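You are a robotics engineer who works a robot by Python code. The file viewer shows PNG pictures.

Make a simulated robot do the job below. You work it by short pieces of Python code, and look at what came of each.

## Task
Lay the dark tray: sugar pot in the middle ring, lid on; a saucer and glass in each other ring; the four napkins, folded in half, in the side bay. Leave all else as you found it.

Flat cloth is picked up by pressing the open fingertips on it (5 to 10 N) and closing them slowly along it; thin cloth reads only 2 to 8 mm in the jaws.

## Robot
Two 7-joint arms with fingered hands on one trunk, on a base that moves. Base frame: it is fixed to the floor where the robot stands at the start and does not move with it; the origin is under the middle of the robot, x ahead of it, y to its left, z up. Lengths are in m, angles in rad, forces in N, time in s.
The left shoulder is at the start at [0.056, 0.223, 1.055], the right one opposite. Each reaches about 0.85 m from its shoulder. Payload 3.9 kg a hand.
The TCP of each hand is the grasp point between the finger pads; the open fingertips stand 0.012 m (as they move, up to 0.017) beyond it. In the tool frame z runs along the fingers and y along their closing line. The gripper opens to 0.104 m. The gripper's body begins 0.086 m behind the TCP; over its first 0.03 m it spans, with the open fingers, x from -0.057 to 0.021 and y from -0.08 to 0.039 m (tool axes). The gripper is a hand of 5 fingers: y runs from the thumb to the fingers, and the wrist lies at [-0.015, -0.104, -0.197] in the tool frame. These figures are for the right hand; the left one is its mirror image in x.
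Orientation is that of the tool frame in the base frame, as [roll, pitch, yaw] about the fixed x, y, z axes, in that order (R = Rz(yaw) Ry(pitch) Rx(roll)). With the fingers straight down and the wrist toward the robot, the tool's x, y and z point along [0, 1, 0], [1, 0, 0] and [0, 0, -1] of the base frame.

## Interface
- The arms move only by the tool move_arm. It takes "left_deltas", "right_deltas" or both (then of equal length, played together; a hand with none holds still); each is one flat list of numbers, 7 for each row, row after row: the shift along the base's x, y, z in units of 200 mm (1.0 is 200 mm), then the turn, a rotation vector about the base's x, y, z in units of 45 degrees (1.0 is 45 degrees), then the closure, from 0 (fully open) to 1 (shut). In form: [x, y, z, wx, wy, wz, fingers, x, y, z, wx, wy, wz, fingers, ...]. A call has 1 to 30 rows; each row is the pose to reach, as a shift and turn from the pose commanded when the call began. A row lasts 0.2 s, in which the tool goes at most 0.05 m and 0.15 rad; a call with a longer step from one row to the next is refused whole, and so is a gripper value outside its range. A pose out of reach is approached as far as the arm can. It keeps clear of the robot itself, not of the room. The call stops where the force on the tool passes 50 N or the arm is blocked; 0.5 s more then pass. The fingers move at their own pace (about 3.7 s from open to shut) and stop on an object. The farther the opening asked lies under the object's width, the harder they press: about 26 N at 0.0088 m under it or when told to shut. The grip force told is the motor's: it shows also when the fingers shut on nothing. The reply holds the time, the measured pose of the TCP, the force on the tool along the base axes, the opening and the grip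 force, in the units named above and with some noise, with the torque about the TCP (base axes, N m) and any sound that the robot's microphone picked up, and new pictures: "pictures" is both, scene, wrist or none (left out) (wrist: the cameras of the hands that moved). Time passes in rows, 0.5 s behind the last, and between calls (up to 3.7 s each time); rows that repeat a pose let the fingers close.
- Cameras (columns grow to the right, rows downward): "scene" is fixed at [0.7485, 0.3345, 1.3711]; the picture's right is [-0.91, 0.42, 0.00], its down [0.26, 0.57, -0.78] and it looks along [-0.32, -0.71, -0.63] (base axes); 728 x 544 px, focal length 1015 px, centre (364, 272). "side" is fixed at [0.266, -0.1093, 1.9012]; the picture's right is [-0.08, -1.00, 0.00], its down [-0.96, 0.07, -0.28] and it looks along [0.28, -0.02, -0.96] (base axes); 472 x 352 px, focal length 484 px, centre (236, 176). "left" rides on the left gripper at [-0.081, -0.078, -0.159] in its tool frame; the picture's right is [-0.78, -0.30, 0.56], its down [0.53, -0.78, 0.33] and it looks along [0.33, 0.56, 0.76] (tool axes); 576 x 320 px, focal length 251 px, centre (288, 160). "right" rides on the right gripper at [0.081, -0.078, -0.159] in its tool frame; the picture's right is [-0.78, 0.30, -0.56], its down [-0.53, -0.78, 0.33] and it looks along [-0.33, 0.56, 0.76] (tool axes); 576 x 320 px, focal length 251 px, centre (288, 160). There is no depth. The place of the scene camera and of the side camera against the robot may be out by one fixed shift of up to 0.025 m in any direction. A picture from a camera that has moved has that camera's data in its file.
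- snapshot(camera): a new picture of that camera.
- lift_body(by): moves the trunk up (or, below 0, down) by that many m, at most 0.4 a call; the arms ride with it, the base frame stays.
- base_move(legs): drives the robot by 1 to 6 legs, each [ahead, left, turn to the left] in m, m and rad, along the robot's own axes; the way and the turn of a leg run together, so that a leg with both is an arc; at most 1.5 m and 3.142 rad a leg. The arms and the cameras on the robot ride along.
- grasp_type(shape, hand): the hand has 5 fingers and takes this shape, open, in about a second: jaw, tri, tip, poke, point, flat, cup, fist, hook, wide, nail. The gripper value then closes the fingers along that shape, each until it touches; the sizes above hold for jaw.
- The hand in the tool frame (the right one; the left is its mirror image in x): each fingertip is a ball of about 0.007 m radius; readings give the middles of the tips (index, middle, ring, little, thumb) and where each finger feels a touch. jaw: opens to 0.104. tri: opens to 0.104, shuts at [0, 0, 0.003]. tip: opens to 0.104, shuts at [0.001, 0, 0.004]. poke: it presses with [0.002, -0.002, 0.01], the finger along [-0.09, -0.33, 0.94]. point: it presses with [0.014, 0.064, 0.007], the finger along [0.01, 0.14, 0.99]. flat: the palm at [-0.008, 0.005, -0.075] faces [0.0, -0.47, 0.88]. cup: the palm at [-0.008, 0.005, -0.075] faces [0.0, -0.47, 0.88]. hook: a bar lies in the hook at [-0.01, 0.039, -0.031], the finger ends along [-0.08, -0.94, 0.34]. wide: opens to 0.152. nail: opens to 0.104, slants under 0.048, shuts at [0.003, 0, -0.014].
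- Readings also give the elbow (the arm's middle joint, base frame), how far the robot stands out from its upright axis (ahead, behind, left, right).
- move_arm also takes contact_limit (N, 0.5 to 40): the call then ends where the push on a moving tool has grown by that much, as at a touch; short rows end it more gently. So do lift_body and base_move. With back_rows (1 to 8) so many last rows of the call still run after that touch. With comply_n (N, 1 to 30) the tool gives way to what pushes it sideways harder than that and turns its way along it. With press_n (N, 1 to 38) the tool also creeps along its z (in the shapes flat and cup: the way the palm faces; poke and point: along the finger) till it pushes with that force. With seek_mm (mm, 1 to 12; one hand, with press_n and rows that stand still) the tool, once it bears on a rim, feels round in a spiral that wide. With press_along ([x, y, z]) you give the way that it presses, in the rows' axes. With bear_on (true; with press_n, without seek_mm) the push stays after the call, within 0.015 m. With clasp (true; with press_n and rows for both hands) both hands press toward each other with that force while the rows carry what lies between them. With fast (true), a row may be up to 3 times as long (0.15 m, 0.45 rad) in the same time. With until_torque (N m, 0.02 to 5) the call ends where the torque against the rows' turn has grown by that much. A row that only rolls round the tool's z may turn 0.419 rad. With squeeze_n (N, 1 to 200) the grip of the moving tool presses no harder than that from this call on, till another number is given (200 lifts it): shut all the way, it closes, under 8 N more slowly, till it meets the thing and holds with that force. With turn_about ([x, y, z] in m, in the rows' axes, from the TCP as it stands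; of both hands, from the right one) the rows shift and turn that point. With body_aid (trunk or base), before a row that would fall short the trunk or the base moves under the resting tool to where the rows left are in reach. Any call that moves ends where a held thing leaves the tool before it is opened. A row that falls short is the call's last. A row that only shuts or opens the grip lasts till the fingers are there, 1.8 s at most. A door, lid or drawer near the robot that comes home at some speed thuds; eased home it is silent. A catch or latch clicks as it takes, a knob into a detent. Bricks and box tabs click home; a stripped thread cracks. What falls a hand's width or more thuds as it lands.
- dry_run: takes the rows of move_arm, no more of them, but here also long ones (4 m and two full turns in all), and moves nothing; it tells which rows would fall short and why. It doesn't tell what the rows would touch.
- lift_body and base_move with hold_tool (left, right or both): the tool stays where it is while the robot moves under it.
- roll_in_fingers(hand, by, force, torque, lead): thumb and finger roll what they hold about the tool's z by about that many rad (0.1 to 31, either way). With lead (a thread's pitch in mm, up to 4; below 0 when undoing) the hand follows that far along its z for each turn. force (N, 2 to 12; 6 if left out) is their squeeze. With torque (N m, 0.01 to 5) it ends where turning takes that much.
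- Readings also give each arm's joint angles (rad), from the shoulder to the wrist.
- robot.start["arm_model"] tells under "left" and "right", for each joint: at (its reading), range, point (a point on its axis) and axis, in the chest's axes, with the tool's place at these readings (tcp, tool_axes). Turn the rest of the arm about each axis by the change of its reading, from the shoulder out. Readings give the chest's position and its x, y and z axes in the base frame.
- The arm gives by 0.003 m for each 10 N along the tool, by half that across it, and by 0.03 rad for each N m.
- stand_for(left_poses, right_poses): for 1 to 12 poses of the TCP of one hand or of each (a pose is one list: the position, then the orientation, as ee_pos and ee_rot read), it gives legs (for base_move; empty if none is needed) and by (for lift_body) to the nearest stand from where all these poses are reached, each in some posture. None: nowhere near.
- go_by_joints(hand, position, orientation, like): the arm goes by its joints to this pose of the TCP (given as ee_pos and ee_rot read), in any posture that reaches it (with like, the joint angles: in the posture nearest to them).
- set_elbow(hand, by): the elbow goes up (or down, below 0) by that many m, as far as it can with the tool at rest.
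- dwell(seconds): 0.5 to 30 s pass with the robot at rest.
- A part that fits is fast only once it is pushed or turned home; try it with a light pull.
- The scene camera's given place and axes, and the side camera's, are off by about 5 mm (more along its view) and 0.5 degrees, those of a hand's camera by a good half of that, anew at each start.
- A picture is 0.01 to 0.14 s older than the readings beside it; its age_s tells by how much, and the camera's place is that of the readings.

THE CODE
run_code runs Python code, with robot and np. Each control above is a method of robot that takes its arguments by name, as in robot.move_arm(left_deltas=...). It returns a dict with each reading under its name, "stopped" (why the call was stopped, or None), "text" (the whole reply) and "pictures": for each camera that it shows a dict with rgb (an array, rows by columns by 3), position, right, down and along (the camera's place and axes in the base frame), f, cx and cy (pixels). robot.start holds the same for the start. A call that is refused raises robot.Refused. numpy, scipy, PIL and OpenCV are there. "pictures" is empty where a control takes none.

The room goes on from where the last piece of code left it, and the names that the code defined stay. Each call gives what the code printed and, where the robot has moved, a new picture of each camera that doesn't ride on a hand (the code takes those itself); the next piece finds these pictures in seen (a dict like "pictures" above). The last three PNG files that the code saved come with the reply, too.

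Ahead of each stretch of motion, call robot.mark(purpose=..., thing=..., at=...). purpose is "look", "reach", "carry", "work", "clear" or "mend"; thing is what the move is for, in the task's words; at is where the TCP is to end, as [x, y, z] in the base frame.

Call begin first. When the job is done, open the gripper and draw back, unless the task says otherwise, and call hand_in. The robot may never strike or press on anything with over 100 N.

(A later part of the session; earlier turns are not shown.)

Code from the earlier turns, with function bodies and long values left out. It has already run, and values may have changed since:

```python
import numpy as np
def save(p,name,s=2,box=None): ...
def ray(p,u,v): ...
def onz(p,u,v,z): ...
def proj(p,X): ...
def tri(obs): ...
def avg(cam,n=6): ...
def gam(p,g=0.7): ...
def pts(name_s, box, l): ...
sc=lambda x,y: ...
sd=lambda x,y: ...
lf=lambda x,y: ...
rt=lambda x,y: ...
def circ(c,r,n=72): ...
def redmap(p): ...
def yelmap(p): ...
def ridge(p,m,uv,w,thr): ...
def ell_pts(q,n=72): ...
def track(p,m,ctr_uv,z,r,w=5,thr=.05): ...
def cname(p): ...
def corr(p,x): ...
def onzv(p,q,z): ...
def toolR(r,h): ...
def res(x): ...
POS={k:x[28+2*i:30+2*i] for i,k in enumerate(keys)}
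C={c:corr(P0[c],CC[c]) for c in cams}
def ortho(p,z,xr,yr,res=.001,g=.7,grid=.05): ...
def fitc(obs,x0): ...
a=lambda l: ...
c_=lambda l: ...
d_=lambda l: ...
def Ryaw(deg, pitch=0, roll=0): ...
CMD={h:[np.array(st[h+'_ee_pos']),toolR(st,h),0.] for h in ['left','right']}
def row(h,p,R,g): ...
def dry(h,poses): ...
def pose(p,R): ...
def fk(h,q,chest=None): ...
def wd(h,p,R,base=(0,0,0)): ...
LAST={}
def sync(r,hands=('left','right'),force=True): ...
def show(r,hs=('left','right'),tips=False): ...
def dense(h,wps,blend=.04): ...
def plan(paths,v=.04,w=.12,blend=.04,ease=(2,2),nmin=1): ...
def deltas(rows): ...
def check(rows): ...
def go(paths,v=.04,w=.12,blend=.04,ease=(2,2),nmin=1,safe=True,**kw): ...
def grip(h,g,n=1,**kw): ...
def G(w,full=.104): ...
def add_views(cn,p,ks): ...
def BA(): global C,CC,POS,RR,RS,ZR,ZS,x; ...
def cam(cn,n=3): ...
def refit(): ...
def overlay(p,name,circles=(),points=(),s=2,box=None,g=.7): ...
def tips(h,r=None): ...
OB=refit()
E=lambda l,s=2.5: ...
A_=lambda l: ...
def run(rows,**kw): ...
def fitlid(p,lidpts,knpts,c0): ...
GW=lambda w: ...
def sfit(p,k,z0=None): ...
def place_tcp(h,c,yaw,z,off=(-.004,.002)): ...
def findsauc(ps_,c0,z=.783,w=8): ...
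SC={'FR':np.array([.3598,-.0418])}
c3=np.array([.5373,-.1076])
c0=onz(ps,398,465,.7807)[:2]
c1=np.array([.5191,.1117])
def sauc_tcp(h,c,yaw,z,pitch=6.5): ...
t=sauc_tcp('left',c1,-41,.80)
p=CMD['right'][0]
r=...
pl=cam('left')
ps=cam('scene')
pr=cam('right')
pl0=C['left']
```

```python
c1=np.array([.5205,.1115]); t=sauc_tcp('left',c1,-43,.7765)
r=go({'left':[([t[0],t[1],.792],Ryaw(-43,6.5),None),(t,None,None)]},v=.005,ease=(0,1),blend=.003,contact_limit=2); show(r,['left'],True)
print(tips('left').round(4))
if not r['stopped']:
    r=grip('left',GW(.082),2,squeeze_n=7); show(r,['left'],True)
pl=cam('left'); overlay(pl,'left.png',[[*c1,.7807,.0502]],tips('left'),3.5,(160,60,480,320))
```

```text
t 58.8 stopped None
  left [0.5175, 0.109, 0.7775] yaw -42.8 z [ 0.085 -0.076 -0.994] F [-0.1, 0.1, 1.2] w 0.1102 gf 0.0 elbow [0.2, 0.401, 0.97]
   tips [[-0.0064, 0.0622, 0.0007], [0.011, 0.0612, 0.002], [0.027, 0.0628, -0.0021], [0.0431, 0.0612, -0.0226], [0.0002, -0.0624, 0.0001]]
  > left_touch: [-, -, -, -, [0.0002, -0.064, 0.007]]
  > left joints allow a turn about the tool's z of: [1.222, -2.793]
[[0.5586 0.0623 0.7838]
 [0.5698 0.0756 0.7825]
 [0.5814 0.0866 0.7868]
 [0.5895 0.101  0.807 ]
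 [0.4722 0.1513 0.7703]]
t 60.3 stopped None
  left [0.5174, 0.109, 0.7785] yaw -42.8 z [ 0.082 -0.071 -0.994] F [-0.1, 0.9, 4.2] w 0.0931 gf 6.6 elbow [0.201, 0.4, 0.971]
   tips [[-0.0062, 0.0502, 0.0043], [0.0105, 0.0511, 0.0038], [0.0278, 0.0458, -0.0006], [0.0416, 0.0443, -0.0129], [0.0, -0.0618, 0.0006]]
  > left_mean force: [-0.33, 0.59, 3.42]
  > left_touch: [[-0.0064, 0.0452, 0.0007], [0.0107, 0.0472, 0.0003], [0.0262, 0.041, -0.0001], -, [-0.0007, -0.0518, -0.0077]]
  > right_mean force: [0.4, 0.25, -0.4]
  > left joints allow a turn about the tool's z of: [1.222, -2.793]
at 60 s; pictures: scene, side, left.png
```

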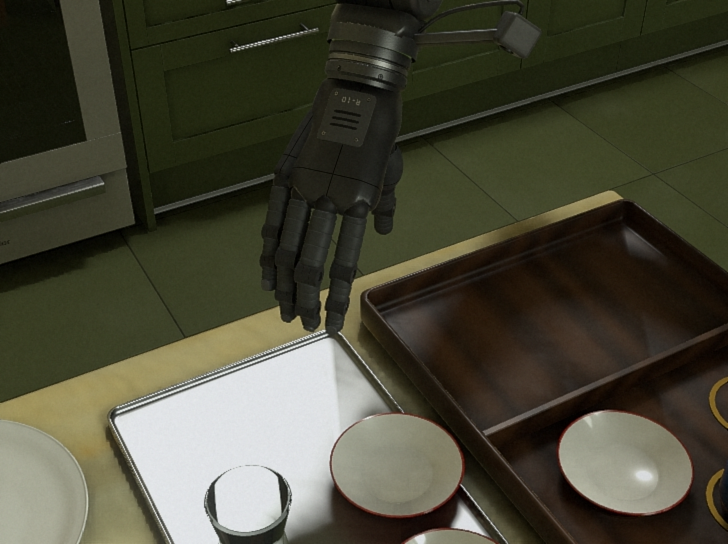

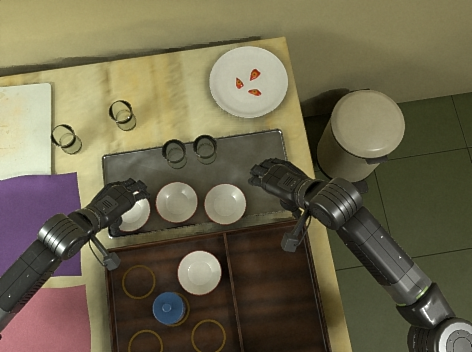

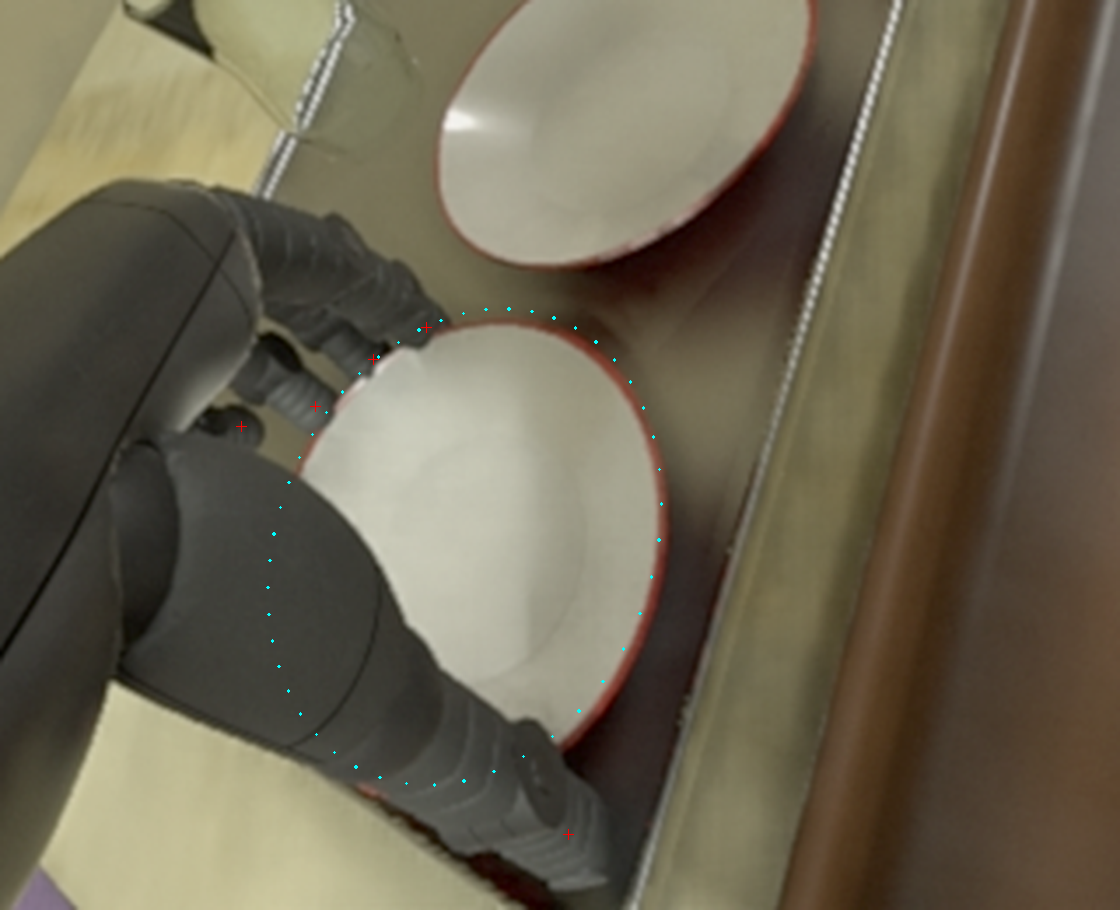

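```python
robot.mark(purpose='carry',thing='saucer',at=[*POS['rNR'],.782])
p=CMD['left'][0]
r=go({'left':[([p[0],p[1],p[2]+.006],None,None)]},v=.003,ease=(0,0),nmin=2); show(r,['left'],True)
r=robot.dwell(seconds=1.5); LAST['r']=r; show(r,['left'],True)
pl=cam('left'); overlay(pl,'left.png',[[*c1,.7857,.0502]],tips('left'),3.5,(160,60,480,320))
```

```text
t 61.2 stopped None
  left [0.5175, 0.1093, 0.7821] yaw -42.7 z [ 0.083 -0.074 -0.994] F [-0.3, 0.2, -0.2] w 0.0927 gf 6.9 elbow [0.201, 0.401, 0.972]
   tips [[-0.0062, 0.0502, 0.0043], [0.0105, 0.0511, 0.0038], [0.0278, 0.0458, -0.0006], [0.0416, 0.0443, -0.0129], [0.0008, -0.0604, 0.0016]]
  > left_touch: [[-0.0057, 0.0446, 0.0012], [0.0114, 0.0459, 0.0012], [0.026, 0.0417, 0.0003], -, [-0.0008, -0.0528, -0.0037]]
  > left joints allow a turn about the tool's z of: [1.222, -2.793]
t 62.7 stopped None
  left [0.5176, 0.1091, 0.7823] yaw -42.7 z [ 0.083 -0.074 -0.994] F [-0.3, 0.1, 0.5] w 0.092 gf 6.7 elbow [0.201, 0.401, 0.972]
   tips [[-0.0062, 0.0502, 0.0043], [0.0105, 0.0511, 0.0038], [0.027, 0.0454, -0.0003], [0.0416, 0.0443, -0.0129], [0.0005, -0.0606, 0.0001]]
  > left_mean force: [-0.31, 0.19, -0.07]
  > left_touch: [[-0.006, 0.045, 0.0008], [0.0106, 0.0464, 0.0006], [0.0247, 0.041, 0.0009], -, [-0.0014, -0.0517, -0.0041]]
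  > right_mean force: [0.45, 0.28, -0.41]
at 63 s; pictures: scene, side, left.png
```

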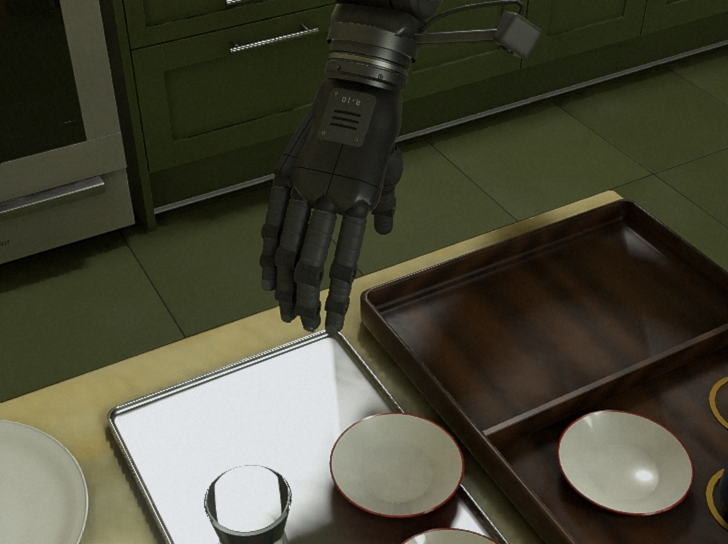

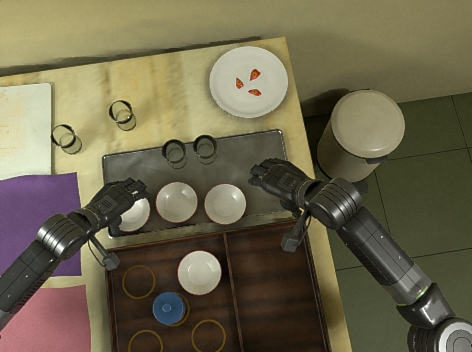

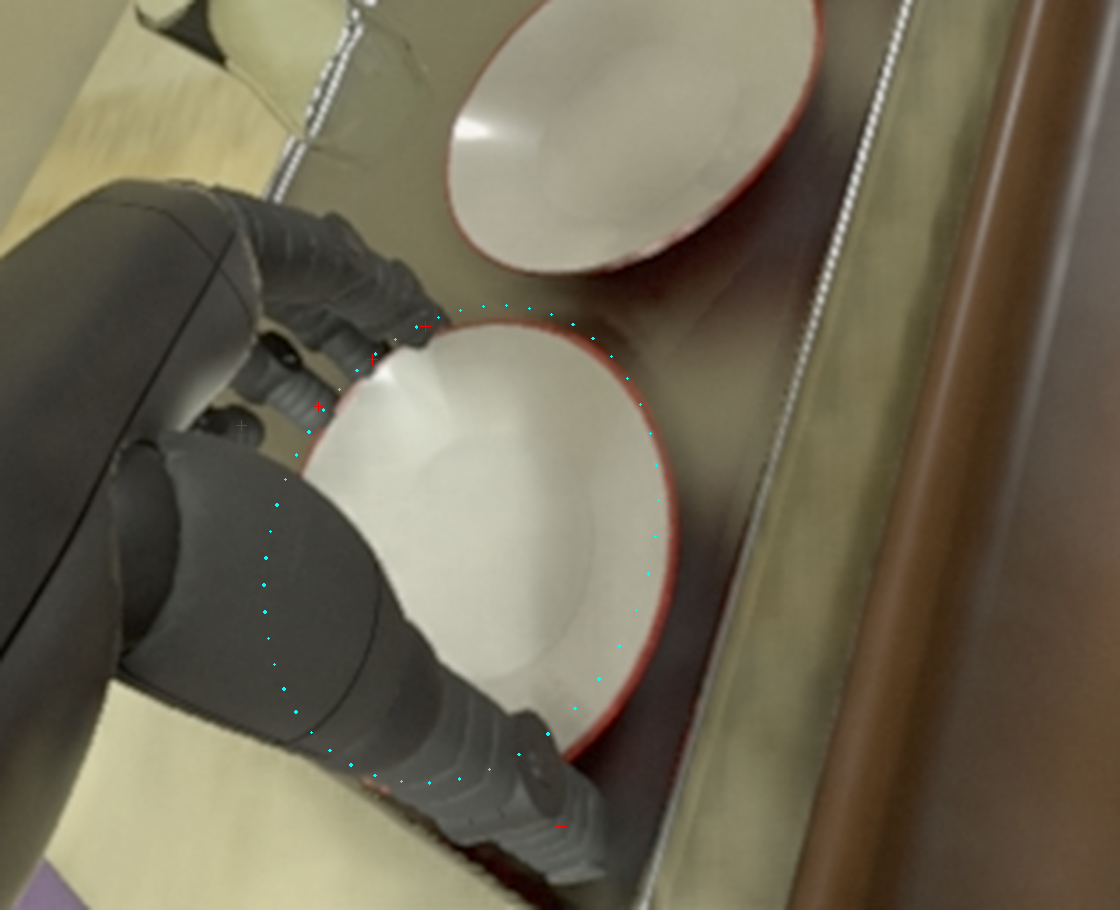

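```python
robot.mark(purpose='mend',thing='saucer',at=[.5175,.109,.7793])
p=CMD['left'][0].copy()
r=run({'left':[(np.array([p[0],p[1],.7805]),Ryaw(-43,6),GW(.100)),(np.array([p[0],p[1],.7793]),Ryaw(-43,5.4),GW(.111))]}); show(r,['left'],True)
print(tips('left').round(4))
pl=cam('left'); print(findsauc([pl],c1+[-.003,.003],.7807))
```

```text
t 63.6 stopped None
  left [0.5174, 0.1088, 0.7798] yaw -43.0 z [ 0.073 -0.071 -0.995] F [0.1, 0.1, -0.4] w 0.0992 gf 0.0 elbow [0.202, 0.399, 0.972]
   tips [[-0.0057, 0.054, 0.0044], [0.0108, 0.0549, 0.0041], [0.0266, 0.0503, -0.0002], [0.042, 0.0451, -0.0126], [-0.0001, -0.0637, 0.0005]]
  > left joints allow a turn about the tool's z of: [1.222, -2.618]
[[0.5531 0.0677 0.7809]
 [0.565  0.0792 0.7813]
 [0.5721 0.0941 0.785 ]
 [0.5779 0.1098 0.7968]
 [0.471  0.1519 0.7728]]
[(43, array([0.5184, 0.1133, 0.05  ]), np.float64(0.0002))]
at 64 s; pictures: scene, side
```

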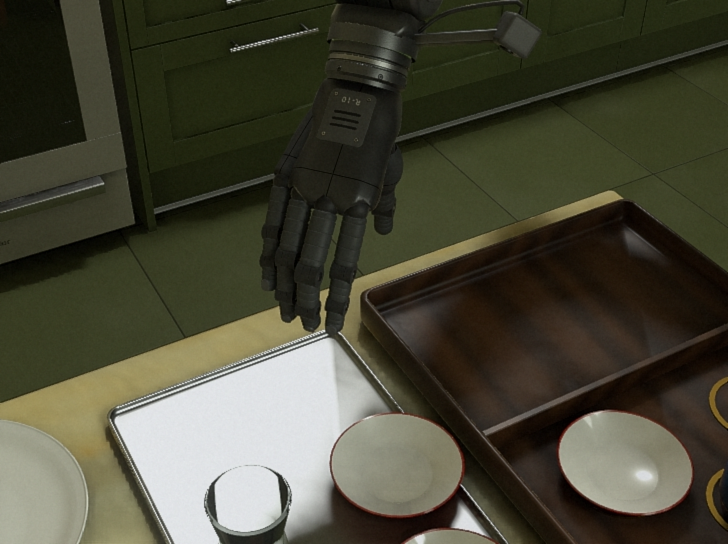

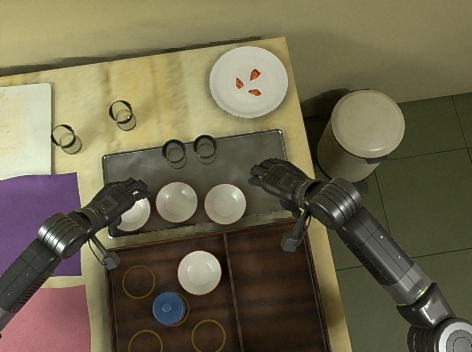

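```python
s=robot.snapshot(camera='left'); print([k for k in s.keys()]); print(s['text'][:1500])
pl=cam('left'); overlay(pl,'left.png',[[.5184,.1133,.7807,.0502]],tips('left'),3.5,(160,60,480,320))
```

```text
['stopped', 'text', 'taken', 'pictures']
taken
at 64 s; pictures: left.png
```

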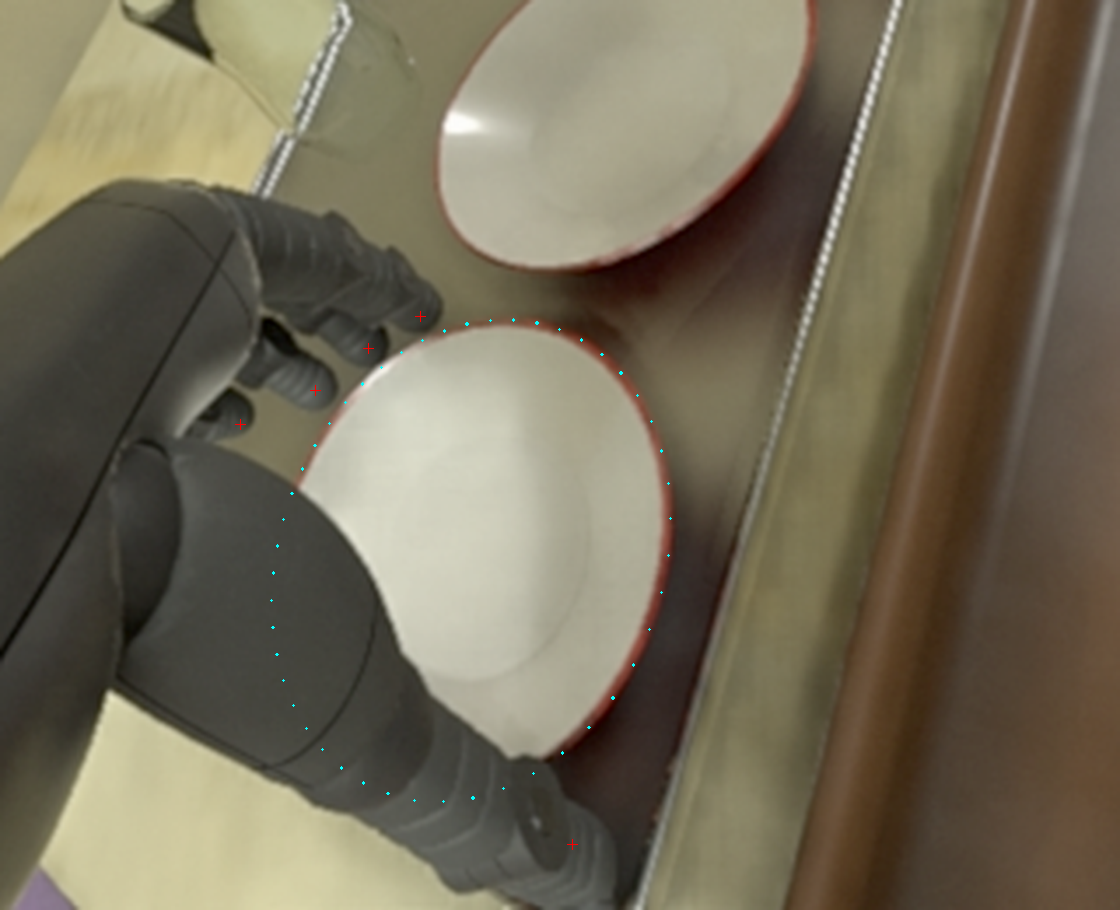

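```python
r=robot.dwell(seconds=.5); LAST['r']=r; show(r,['left'],True)
```

```text
t 64.2 stopped None
  left [0.5174, 0.1089, 0.7798] yaw -43.0 z [ 0.073 -0.071 -0.995] F [0.0, 0.0, -0.5] w 0.1098 gf 0.1 elbow [0.202, 0.399, 0.972]
   tips [[-0.0064, 0.062, 0.0009], [0.0109, 0.0624, 0.0011], [0.0279, 0.0631, -0.0014], [0.043, 0.0596, -0.0215], [-0.0001, -0.0642, -0.0003]]
  > left_mean force: [0.13, -0.05, -0.43]
  > right_mean force: [0.43, 0.29, -0.42]
at 64 s; pictures: scene, side
```

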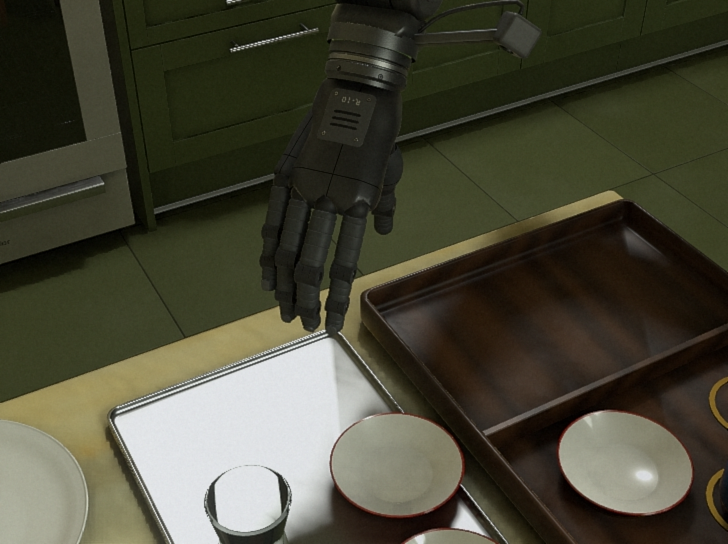

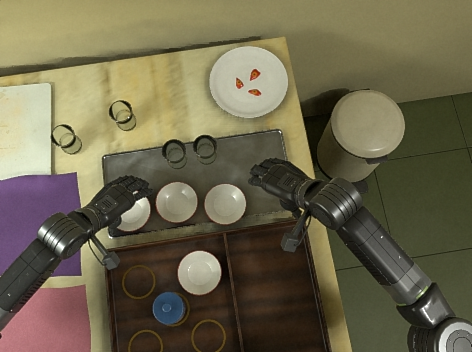

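```python
r=grip('left',GW(.084),2,squeeze_n=7); show(r,['left'],True)
robot.mark(purpose='carry',thing='saucer',at=[*POS['rNR'],.783])
p=CMD['left'][0]
r=go({'left':[([p[0],p[1],p[2]+.005],None,None)]},v=.003,ease=(0,0),nmin=2); show(r,['left'],True)
```

```text
t 65.4 stopped None
  left [0.5177, 0.1088, 0.7806] yaw -43.0 z [ 0.073 -0.071 -0.995] F [0.3, -0.1, 1.3] w 0.0954 gf 6.6 elbow [0.202, 0.399, 0.972]
   tips [[-0.0065, 0.0543, 0.0038], [0.0107, 0.0562, 0.004], [0.0268, 0.0507, 0.0], [0.043, 0.0508, -0.0147], [0.0, -0.0535, 0.0031]]
  > left_mean force: [-0.04, 0.15, 0.22]
  > left_touch: [[-0.0057, 0.0495, 0.0037], [0.0109, 0.0511, 0.0043], -, -, [-0.0011, -0.047, -0.0058]]
  > right_mean force: [0.45, 0.3, -0.43]
  > left joints allow a turn about the tool's z of: [1.222, -2.618]
t 66.2 stopped None
  left [0.5173, 0.1095, 0.7847] yaw -43.0 z [ 0.073 -0.071 -0.995] F [-0.2, 0.1, -1.0] w 0.0946 gf 6.7 elbow [0.202, 0.4, 0.974]
   tips [[-0.0065, 0.0543, 0.0038], [0.0107, 0.0562, 0.004], [0.0267, 0.0497, 0.0007], [0.043, 0.0508, -0.0147], [0.0, -0.0535, 0.0031]]
  > left_touch: [[-0.0064, 0.0498, 0.005], [0.0114, 0.0515, 0.0051], -, -, [-0.0011, -0.0467, -0.0059]]
  > left joints allow a turn about the tool's z of: [1.222, -2.618]
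at 66 s; pictures: scene, side
```

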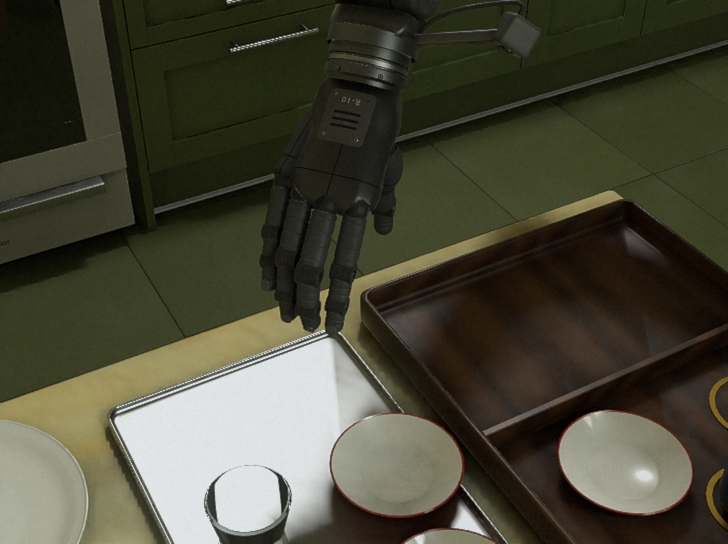

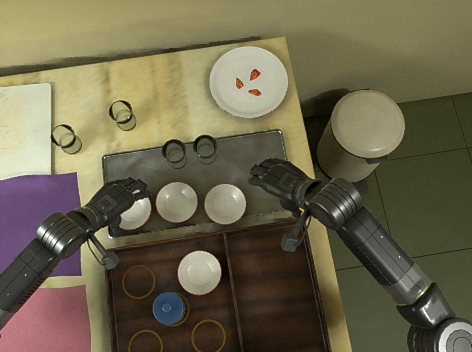

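```python
r=robot.dwell(seconds=1.5); LAST['r']=r; show(r,['left'],True)
pl=cam('left'); overlay(pl,'left.png',[[.5205,.1115,.7857,.0502]],tips('left'),3.5,(160,60,480,320))
```

```text
t 67.7 stopped None
  left [0.5174, 0.1094, 0.7843] yaw -43.0 z [ 0.073 -0.071 -0.995] F [-0.3, 0.1, -1.1] w 0.0946 gf 7.2 elbow [0.202, 0.4, 0.974]
   tips [[-0.0065, 0.0543, 0.0038], [0.0107, 0.0562, 0.004], [0.0267, 0.0497, 0.0007], [0.043, 0.0508, -0.0147], [0.0, -0.0535, 0.0031]]
  > left_mean force: [-0.25, 0.01, -1.0]
  > left_touch: [[-0.0061, 0.0502, 0.0042], [0.011, 0.0502, 0.0048], -, -, [-0.0012, -0.0468, -0.0053]]
  > right_mean force: [0.45, 0.33, -0.45]
at 68 s; pictures: scene, side, left.png
```

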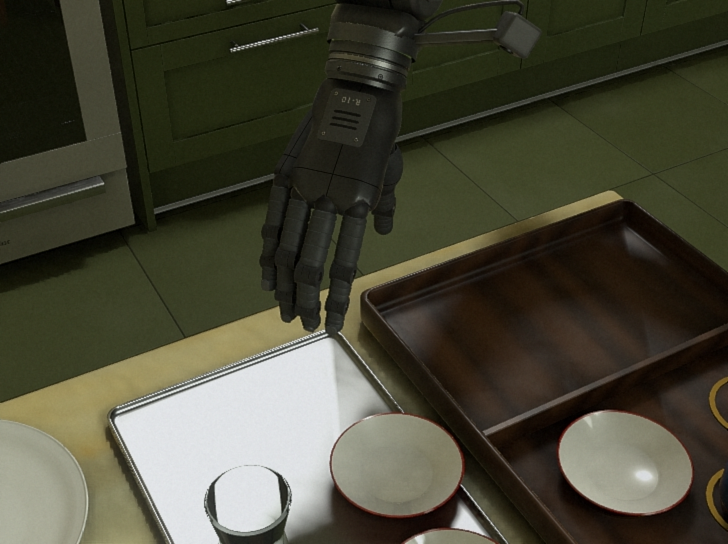

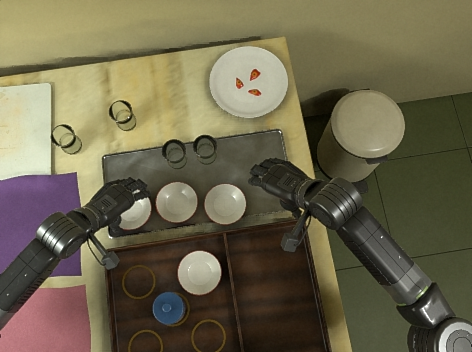

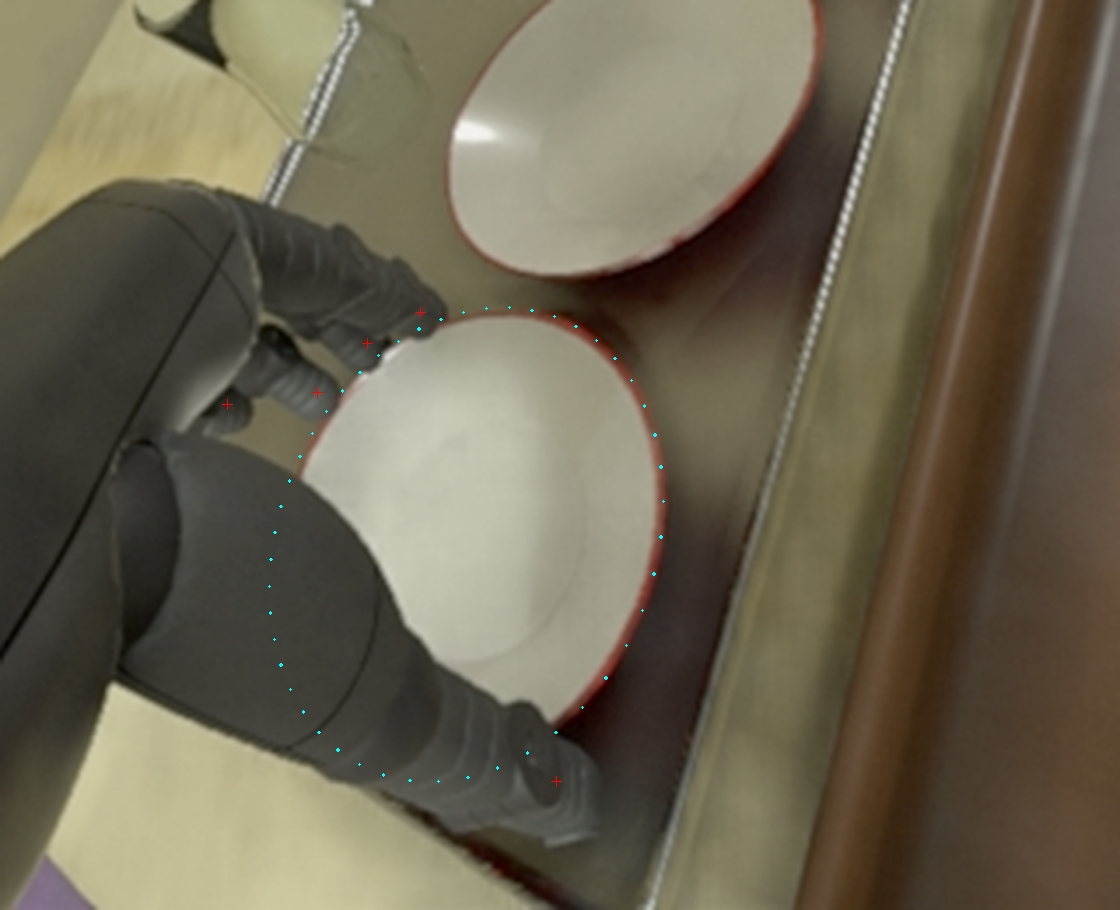

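```python
robot.mark(purpose='mend',thing='saucer',at=[.5175,.109,.7785])
p=CMD['left'][0].copy()
r=go({'left':[([p[0],p[1],.7783],Ryaw(-43,4.6),None)]},v=.002,ease=(0,0),nmin=3); show(r,['left'],True)
robot.mark(purpose='carry',thing='saucer',at=[*POS['rFL'],.783])
r=go({'left':[([p[0],p[1],.786],None,None)]},v=.003,ease=(0,0),nmin=2); show(r,['left'],True)
```

```text
t 68.7 stopped None
  left [0.5177, 0.1093, 0.7801] yaw -43.0 z [ 0.065 -0.058 -0.996] F [-0.2, 0.6, 3.4] w 0.0946 gf 6.6 elbow [0.204, 0.397, 0.973]
   tips [[-0.0065, 0.0543, 0.0038], [0.0107, 0.0562, 0.004], [0.0267, 0.0497, 0.0007], [0.043, 0.0508, -0.0147], [0.0001, -0.0555, 0.003]]
  > left_touch: [[-0.0062, 0.0504, 0.0033], [0.0109, 0.0497, 0.0037], [0.0245, 0.0447, 0.0034], -, [-0.0008, -0.047, -0.0061]]
  > left joints allow a turn about the tool's z of: [1.222, -2.618]
t 69.4 stopped None
  left [0.5171, 0.1092, 0.7841] yaw -43.0 z [ 0.061 -0.054 -0.997] F [-0.2, 0.0, 0.3] w 0.0961 gf 6.9 elbow [0.204, 0.397, 0.975]
   tips [[-0.0061, 0.0535, 0.0038], [0.011, 0.0551, 0.004], [0.0267, 0.0497, 0.0007], [0.043, 0.0508, -0.0147], [0.0007, -0.0541, 0.0026]]
  > left_touch: [[-0.0057, 0.0485, 0.0074], [0.0111, 0.0505, 0.0061], -, -, [0.0, -0.046, -0.0046]]
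  > left joints allow a turn about the tool's z of: [1.222, -2.618]
at 69 s; pictures: scene, side
```

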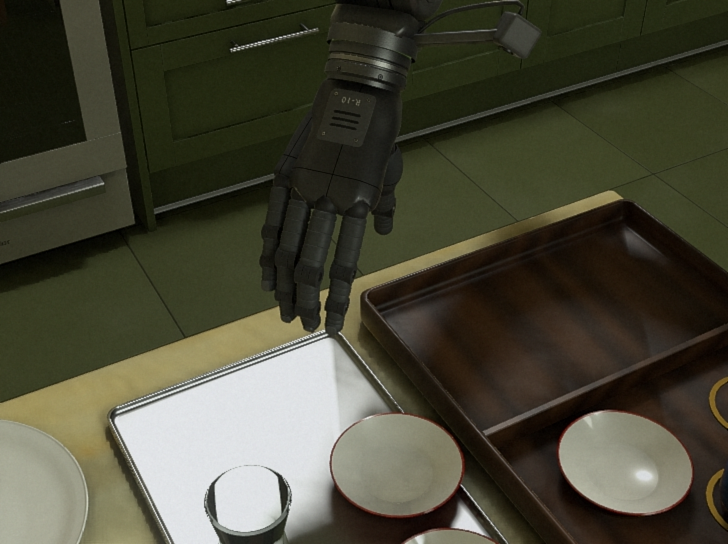

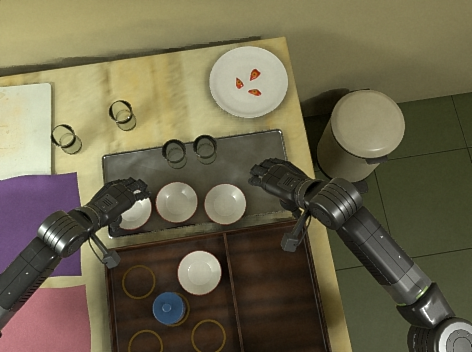

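```python
robot.mark(purpose='mend',thing='saucer',at=[.5175,.109,.7783])
p=CMD['left'][0].copy()
r=grip('left',GW(.111),2); 
r=go({'left':[([.5177,.109,.7780],Ryaw(-43,4.1),None)]},v=.003,ease=(0,0),nmin=3); show(r,['left'],True)
print(tips('left').round(4))
pl=cam('left'); print(findsauc([pl],c1,.7807))
```

```text
t 72.0 stopped None
  left [0.5174, 0.1093, 0.7781] yaw -43.0 z [ 0.051 -0.05  -0.997] F [-0.3, -0.1, -0.4] w 0.1098 gf 0.0 elbow [0.205, 0.395, 0.973]
   tips [[-0.0076, 0.0621, 0.0006], [0.0109, 0.0615, 0.002], [0.0286, 0.0634, -0.0002], [0.0419, 0.0553, -0.0179], [0.0002, -0.0634, -0.0001]]
  > left joints allow a turn about the tool's z of: [1.222, -2.618]
[[0.5575 0.0615 0.782 ]
 [0.5698 0.0753 0.7805]
 [0.5831 0.0871 0.7828]
 [0.5854 0.1032 0.7998]
 [0.4713 0.1526 0.7737]]
[(44, array([0.521 , 0.1118, 0.0499]), np.float64(0.0002))]
at 72 s; pictures: scene, side
```

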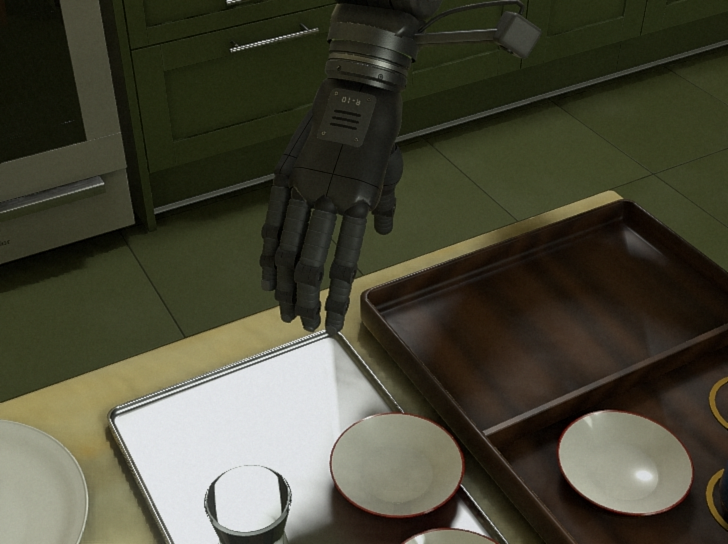

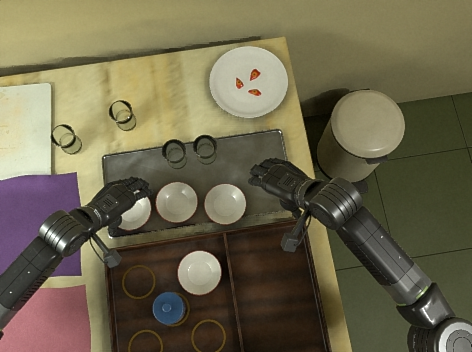

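```python
r=grip('left',GW(.084),2,squeeze_n=7); show(r,['left'],True)
robot.mark(purpose='carry',thing='saucer',at=[*POS['rFL'],.783])
p=CMD['left'][0]
r=go({'left':[([p[0],p[1],p[2]+.007],None,None)]},v=.003,ease=(0,0),nmin=2); show(r,['left'],True)
```

```text
t 73.2 stopped None
  left [0.5172, 0.1091, 0.7787] yaw -43.0 z [ 0.051 -0.05  -0.997] F [-0.4, -0.1, -0.1] w 0.0923 gf 6.8 elbow [0.205, 0.395, 0.974]
   tips [[-0.0063, 0.0554, 0.004], [0.0109, 0.0548, 0.0046], [0.0281, 0.0501, -0.0005], [0.0438, 0.0486, -0.0153], [0.0, -0.0542, 0.0031]]
  > left_mean force: [-0.37, -0.04, -0.27]
  > left_touch: [[-0.0058, 0.0498, 0.001], [0.0114, 0.0497, 0.001], [0.0264, 0.0455, -0.0002], -, [-0.0006, -0.0473, -0.0063]]
  > right_mean force: [0.5, 0.37, -0.5]
  > left joints allow a turn about the tool's z of: [1.222, -2.618]
t 74.3 stopped None
  left [0.5177, 0.1087, 0.7847] yaw -43.0 z [ 0.051 -0.05  -0.997] F [-0.1, 0.0, -1.0] w 0.092 gf 7.1 elbow [0.206, 0.395, 0.976]
   tips [[-0.0063, 0.0554, 0.004], [0.0109, 0.0548, 0.0046], [0.0281, 0.0501, -0.0005], [0.0438, 0.0486, -0.0153], [-0.0016, -0.0541, 0.0027]]
  > left_touch: [[-0.006, 0.0496, 0.001], [0.0109, 0.0495, 0.0013], [0.025, 0.0449, -0.0003], -, [-0.0014, -0.0472, -0.0066]]
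  > left joints allow a turn about the tool's z of: [1.222, -2.618]
at 74 s; pictures: scene, side
```

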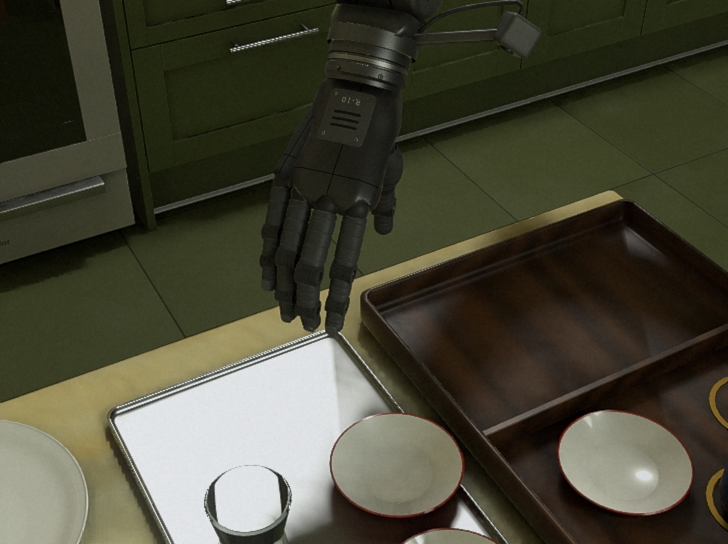

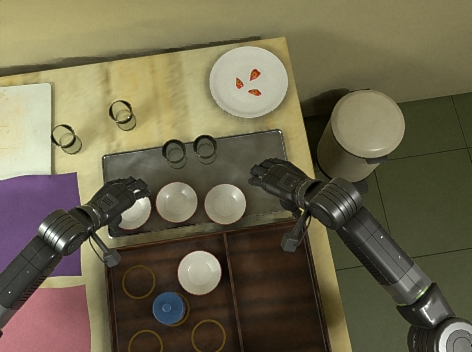

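```python
def place_tcp(h,c,yaw,z,off=(-.004,.001)):
    R=Ryaw(yaw); s=1 if h=='right' else -1
    return np.r_[np.array(c)-(R@np.array([s*off[0],off[1],0]))[:2],z]
p=CMD['left'][0]; t=place_tcp('left',POS['rFL'],-48.5,.792)
r=go({'left':[([p[0],p[1],.82],None,None),([t[0],t[1],.82],Ryaw(-48.5,4.1),None),(t,None,None)]},v=.025,blend=.02,ease=(3,3)); show(r,['left'],True)
pl=cam('left'); z=r['left_ee_pos'][2]
print(findsauc([pl],POS['rFL'],z+.002),POS['rFL']); overlay(pl,'left.png',[[*POS['rFL'],z+.002,.0502],[*SC['FR'],.7847,.0502]],tips('left'),2.5)
```

```text
t 77.1 stopped None
  left [0.3472, 0.0972, 0.7923] yaw -48.5 z [ 0.051 -0.054 -0.997] F [-0.1, -0.2, -0.8] w 0.092 gf 6.8 elbow [0.141, 0.467, 0.977]
   tips [[-0.0063, 0.0554, 0.004], [0.0109, 0.0548, 0.0046], [0.0271, 0.0503, 0.0002], [0.0438, 0.0486, -0.0153], [0.0, -0.054, 0.0031]]
  > left_touch: [[-0.0061, 0.051, 0.0006], [0.0114, 0.0509, 0.0005], [0.0256, 0.0456, -0.0006], -, [-0.0003, -0.0465, -0.0058]]
  > left joints allow a turn about the tool's z of: [3.316, -2.443]
[(38, array([0.3515, 0.1009, 0.0516]), np.float64(0.0004))] [0.35142548 0.098298  ]
at 77 s; pictures: scene, side, left.png
```

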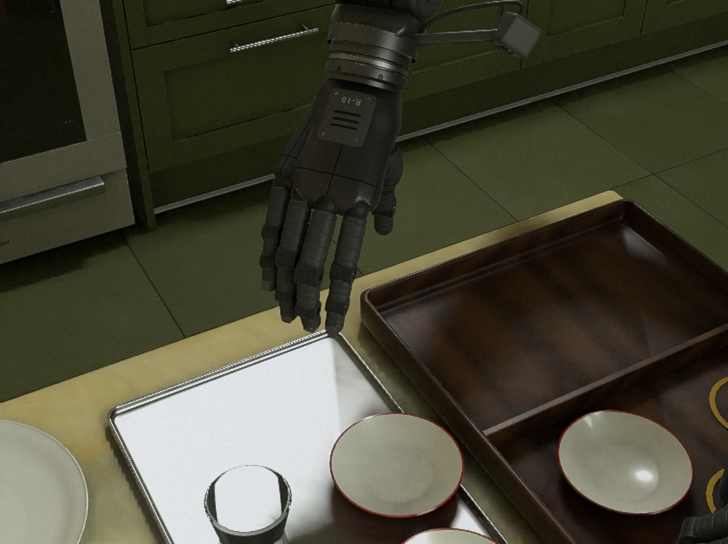

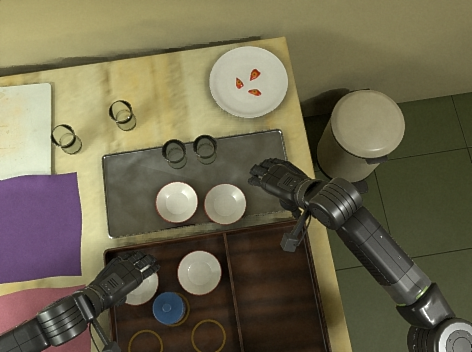

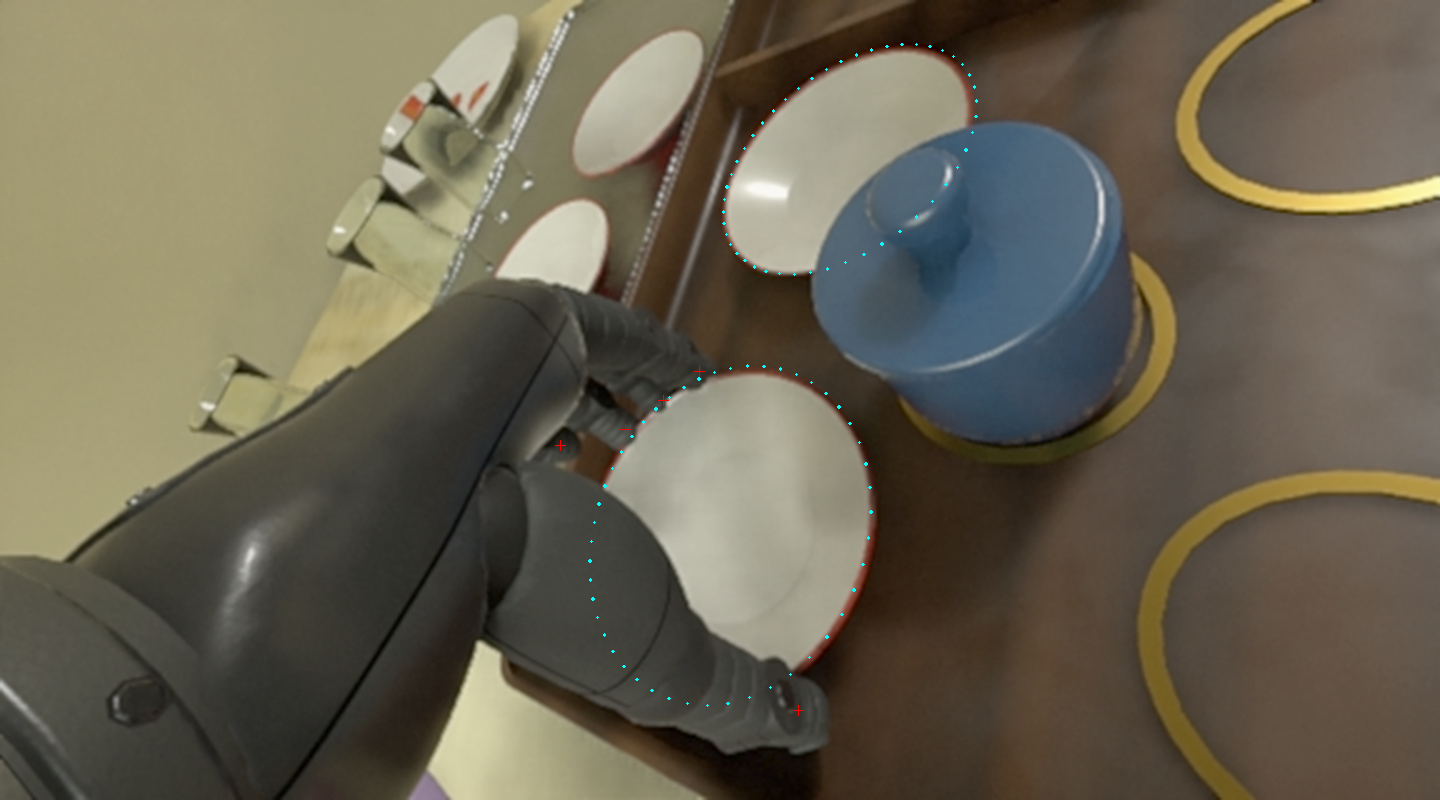

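```python
t=CMD['left'][0]+[0.0005,-.0015,0]
r=go({'left':[([t[0],t[1],.780],None,None)]},v=.003,ease=(0,0),contact_limit=1.5); show(r,['left'],True)
ZSP=r['left_ee_pos'][2]
robot.mark(purpose='clear',thing='saucer',at=[t[0],t[1],.83])
r=grip('left',GW(.112),2); show(r,['left'],True)
c2=np.array([.528,.002]); t=sauc_tcp('left',c2,-55,.797)
robot.mark(purpose='reach',thing='saucer',at=[t[0],t[1],.778])
p=CMD['left'][0]
r=go({'left':[([p[0],p[1],.835],None,None),([t[0]-.01,t[1]+.005,.835],Ryaw(-55,4.1),GW(.111)),(t,None,None)]},blend=.025,ease=(2,3)); show(r,['left'],True)
pl=cam('left'); print(findsauc([pl],c2,.7807)); overlay(pl,'left.png',[[*c2,.7807,.0502],OB['gB'][0]],tips('left'),2.5)
pd=cam('side',5); print(findsauc([pd],POS['rFL'],.7847),POS['rFL'])
```

```text
t 79.1 stopped stopped in row 5 (left hand): the force on the tool changed by as much as was asked; the commanded pose now lies on the row's line, as far along as the tool got
  left [0.348, 0.0962, 0.7807] yaw -48.5 z [ 0.05  -0.054 -0.997] F [-0.5, 0.2, 0.2] w 0.0912 gf 7.1 elbow [0.141, 0.465, 0.971]
   tips [[-0.006, 0.0542, 0.0028], [0.011, 0.0541, 0.0041], [0.0282, 0.0497, -0.0006], [0.0438, 0.0486, -0.0153], [0.0, -0.054, 0.0031]]
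  > left_touch: [[-0.0057, 0.0492, 0.0001], [0.0104, 0.0496, 0.0007], [0.0254, 0.0447, 0.0], -, [0.0005, -0.0483, -0.0068]]
  > left joints allow a turn about the tool's z of: [3.316, -2.443]
  > stopped in row 5 (left hand): the force on the tool changed by as much as was asked; the commanded pose now lies on the row's line, as far along as the tool got
t 80.8 stopped None
  left [0.348, 0.0961, 0.7807] yaw -48.5 z [ 0.051 -0.054 -0.997] F [-0.3, 0.3, 0.0] w 0.1106 gf 0.1 elbow [0.141, 0.465, 0.971]
   tips [[-0.0058, 0.0592, 0.0036], [0.0112, 0.0633, 0.0006], [0.0273, 0.0628, -0.0016], [0.0425, 0.0588, -0.0207], [0.0, -0.0637, -0.0017]]
  > left_mean force: [-0.4, 0.24, 0.02]
  > right_mean force: [0.25, 0.28, -0.72]
  > left joints allow a turn about the tool's z of: [3.316, -2.443]
t 83.3 stopped None
  left [0.5245, -0.0003, 0.7966] yaw -55.0 z [ 0.041 -0.062 -0.997] F [-0.4, -0.1, 0.0] w 0.1079 gf 0.0 elbow [0.243, 0.312, 0.978]
   tips [[-0.0058, 0.0592, 0.0036], [0.0112, 0.0633, 0.0006], [0.0273, 0.0628, -0.0016], [0.0425, 0.0588, -0.0207], [-0.0003, -0.0622, 0.0005]]
  > left joints allow a turn about the tool's z of: [0.698, -2.269]
[(44, array([0.5296, 0.0016, 0.0499]), np.float64(0.0001))]
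[(72, array([0.3502, 0.0982, 0.0516]), np.float64(0.0003))] [0.35142548 0.098298  ]
at 83 s; pictures: scene, side, left.png
```

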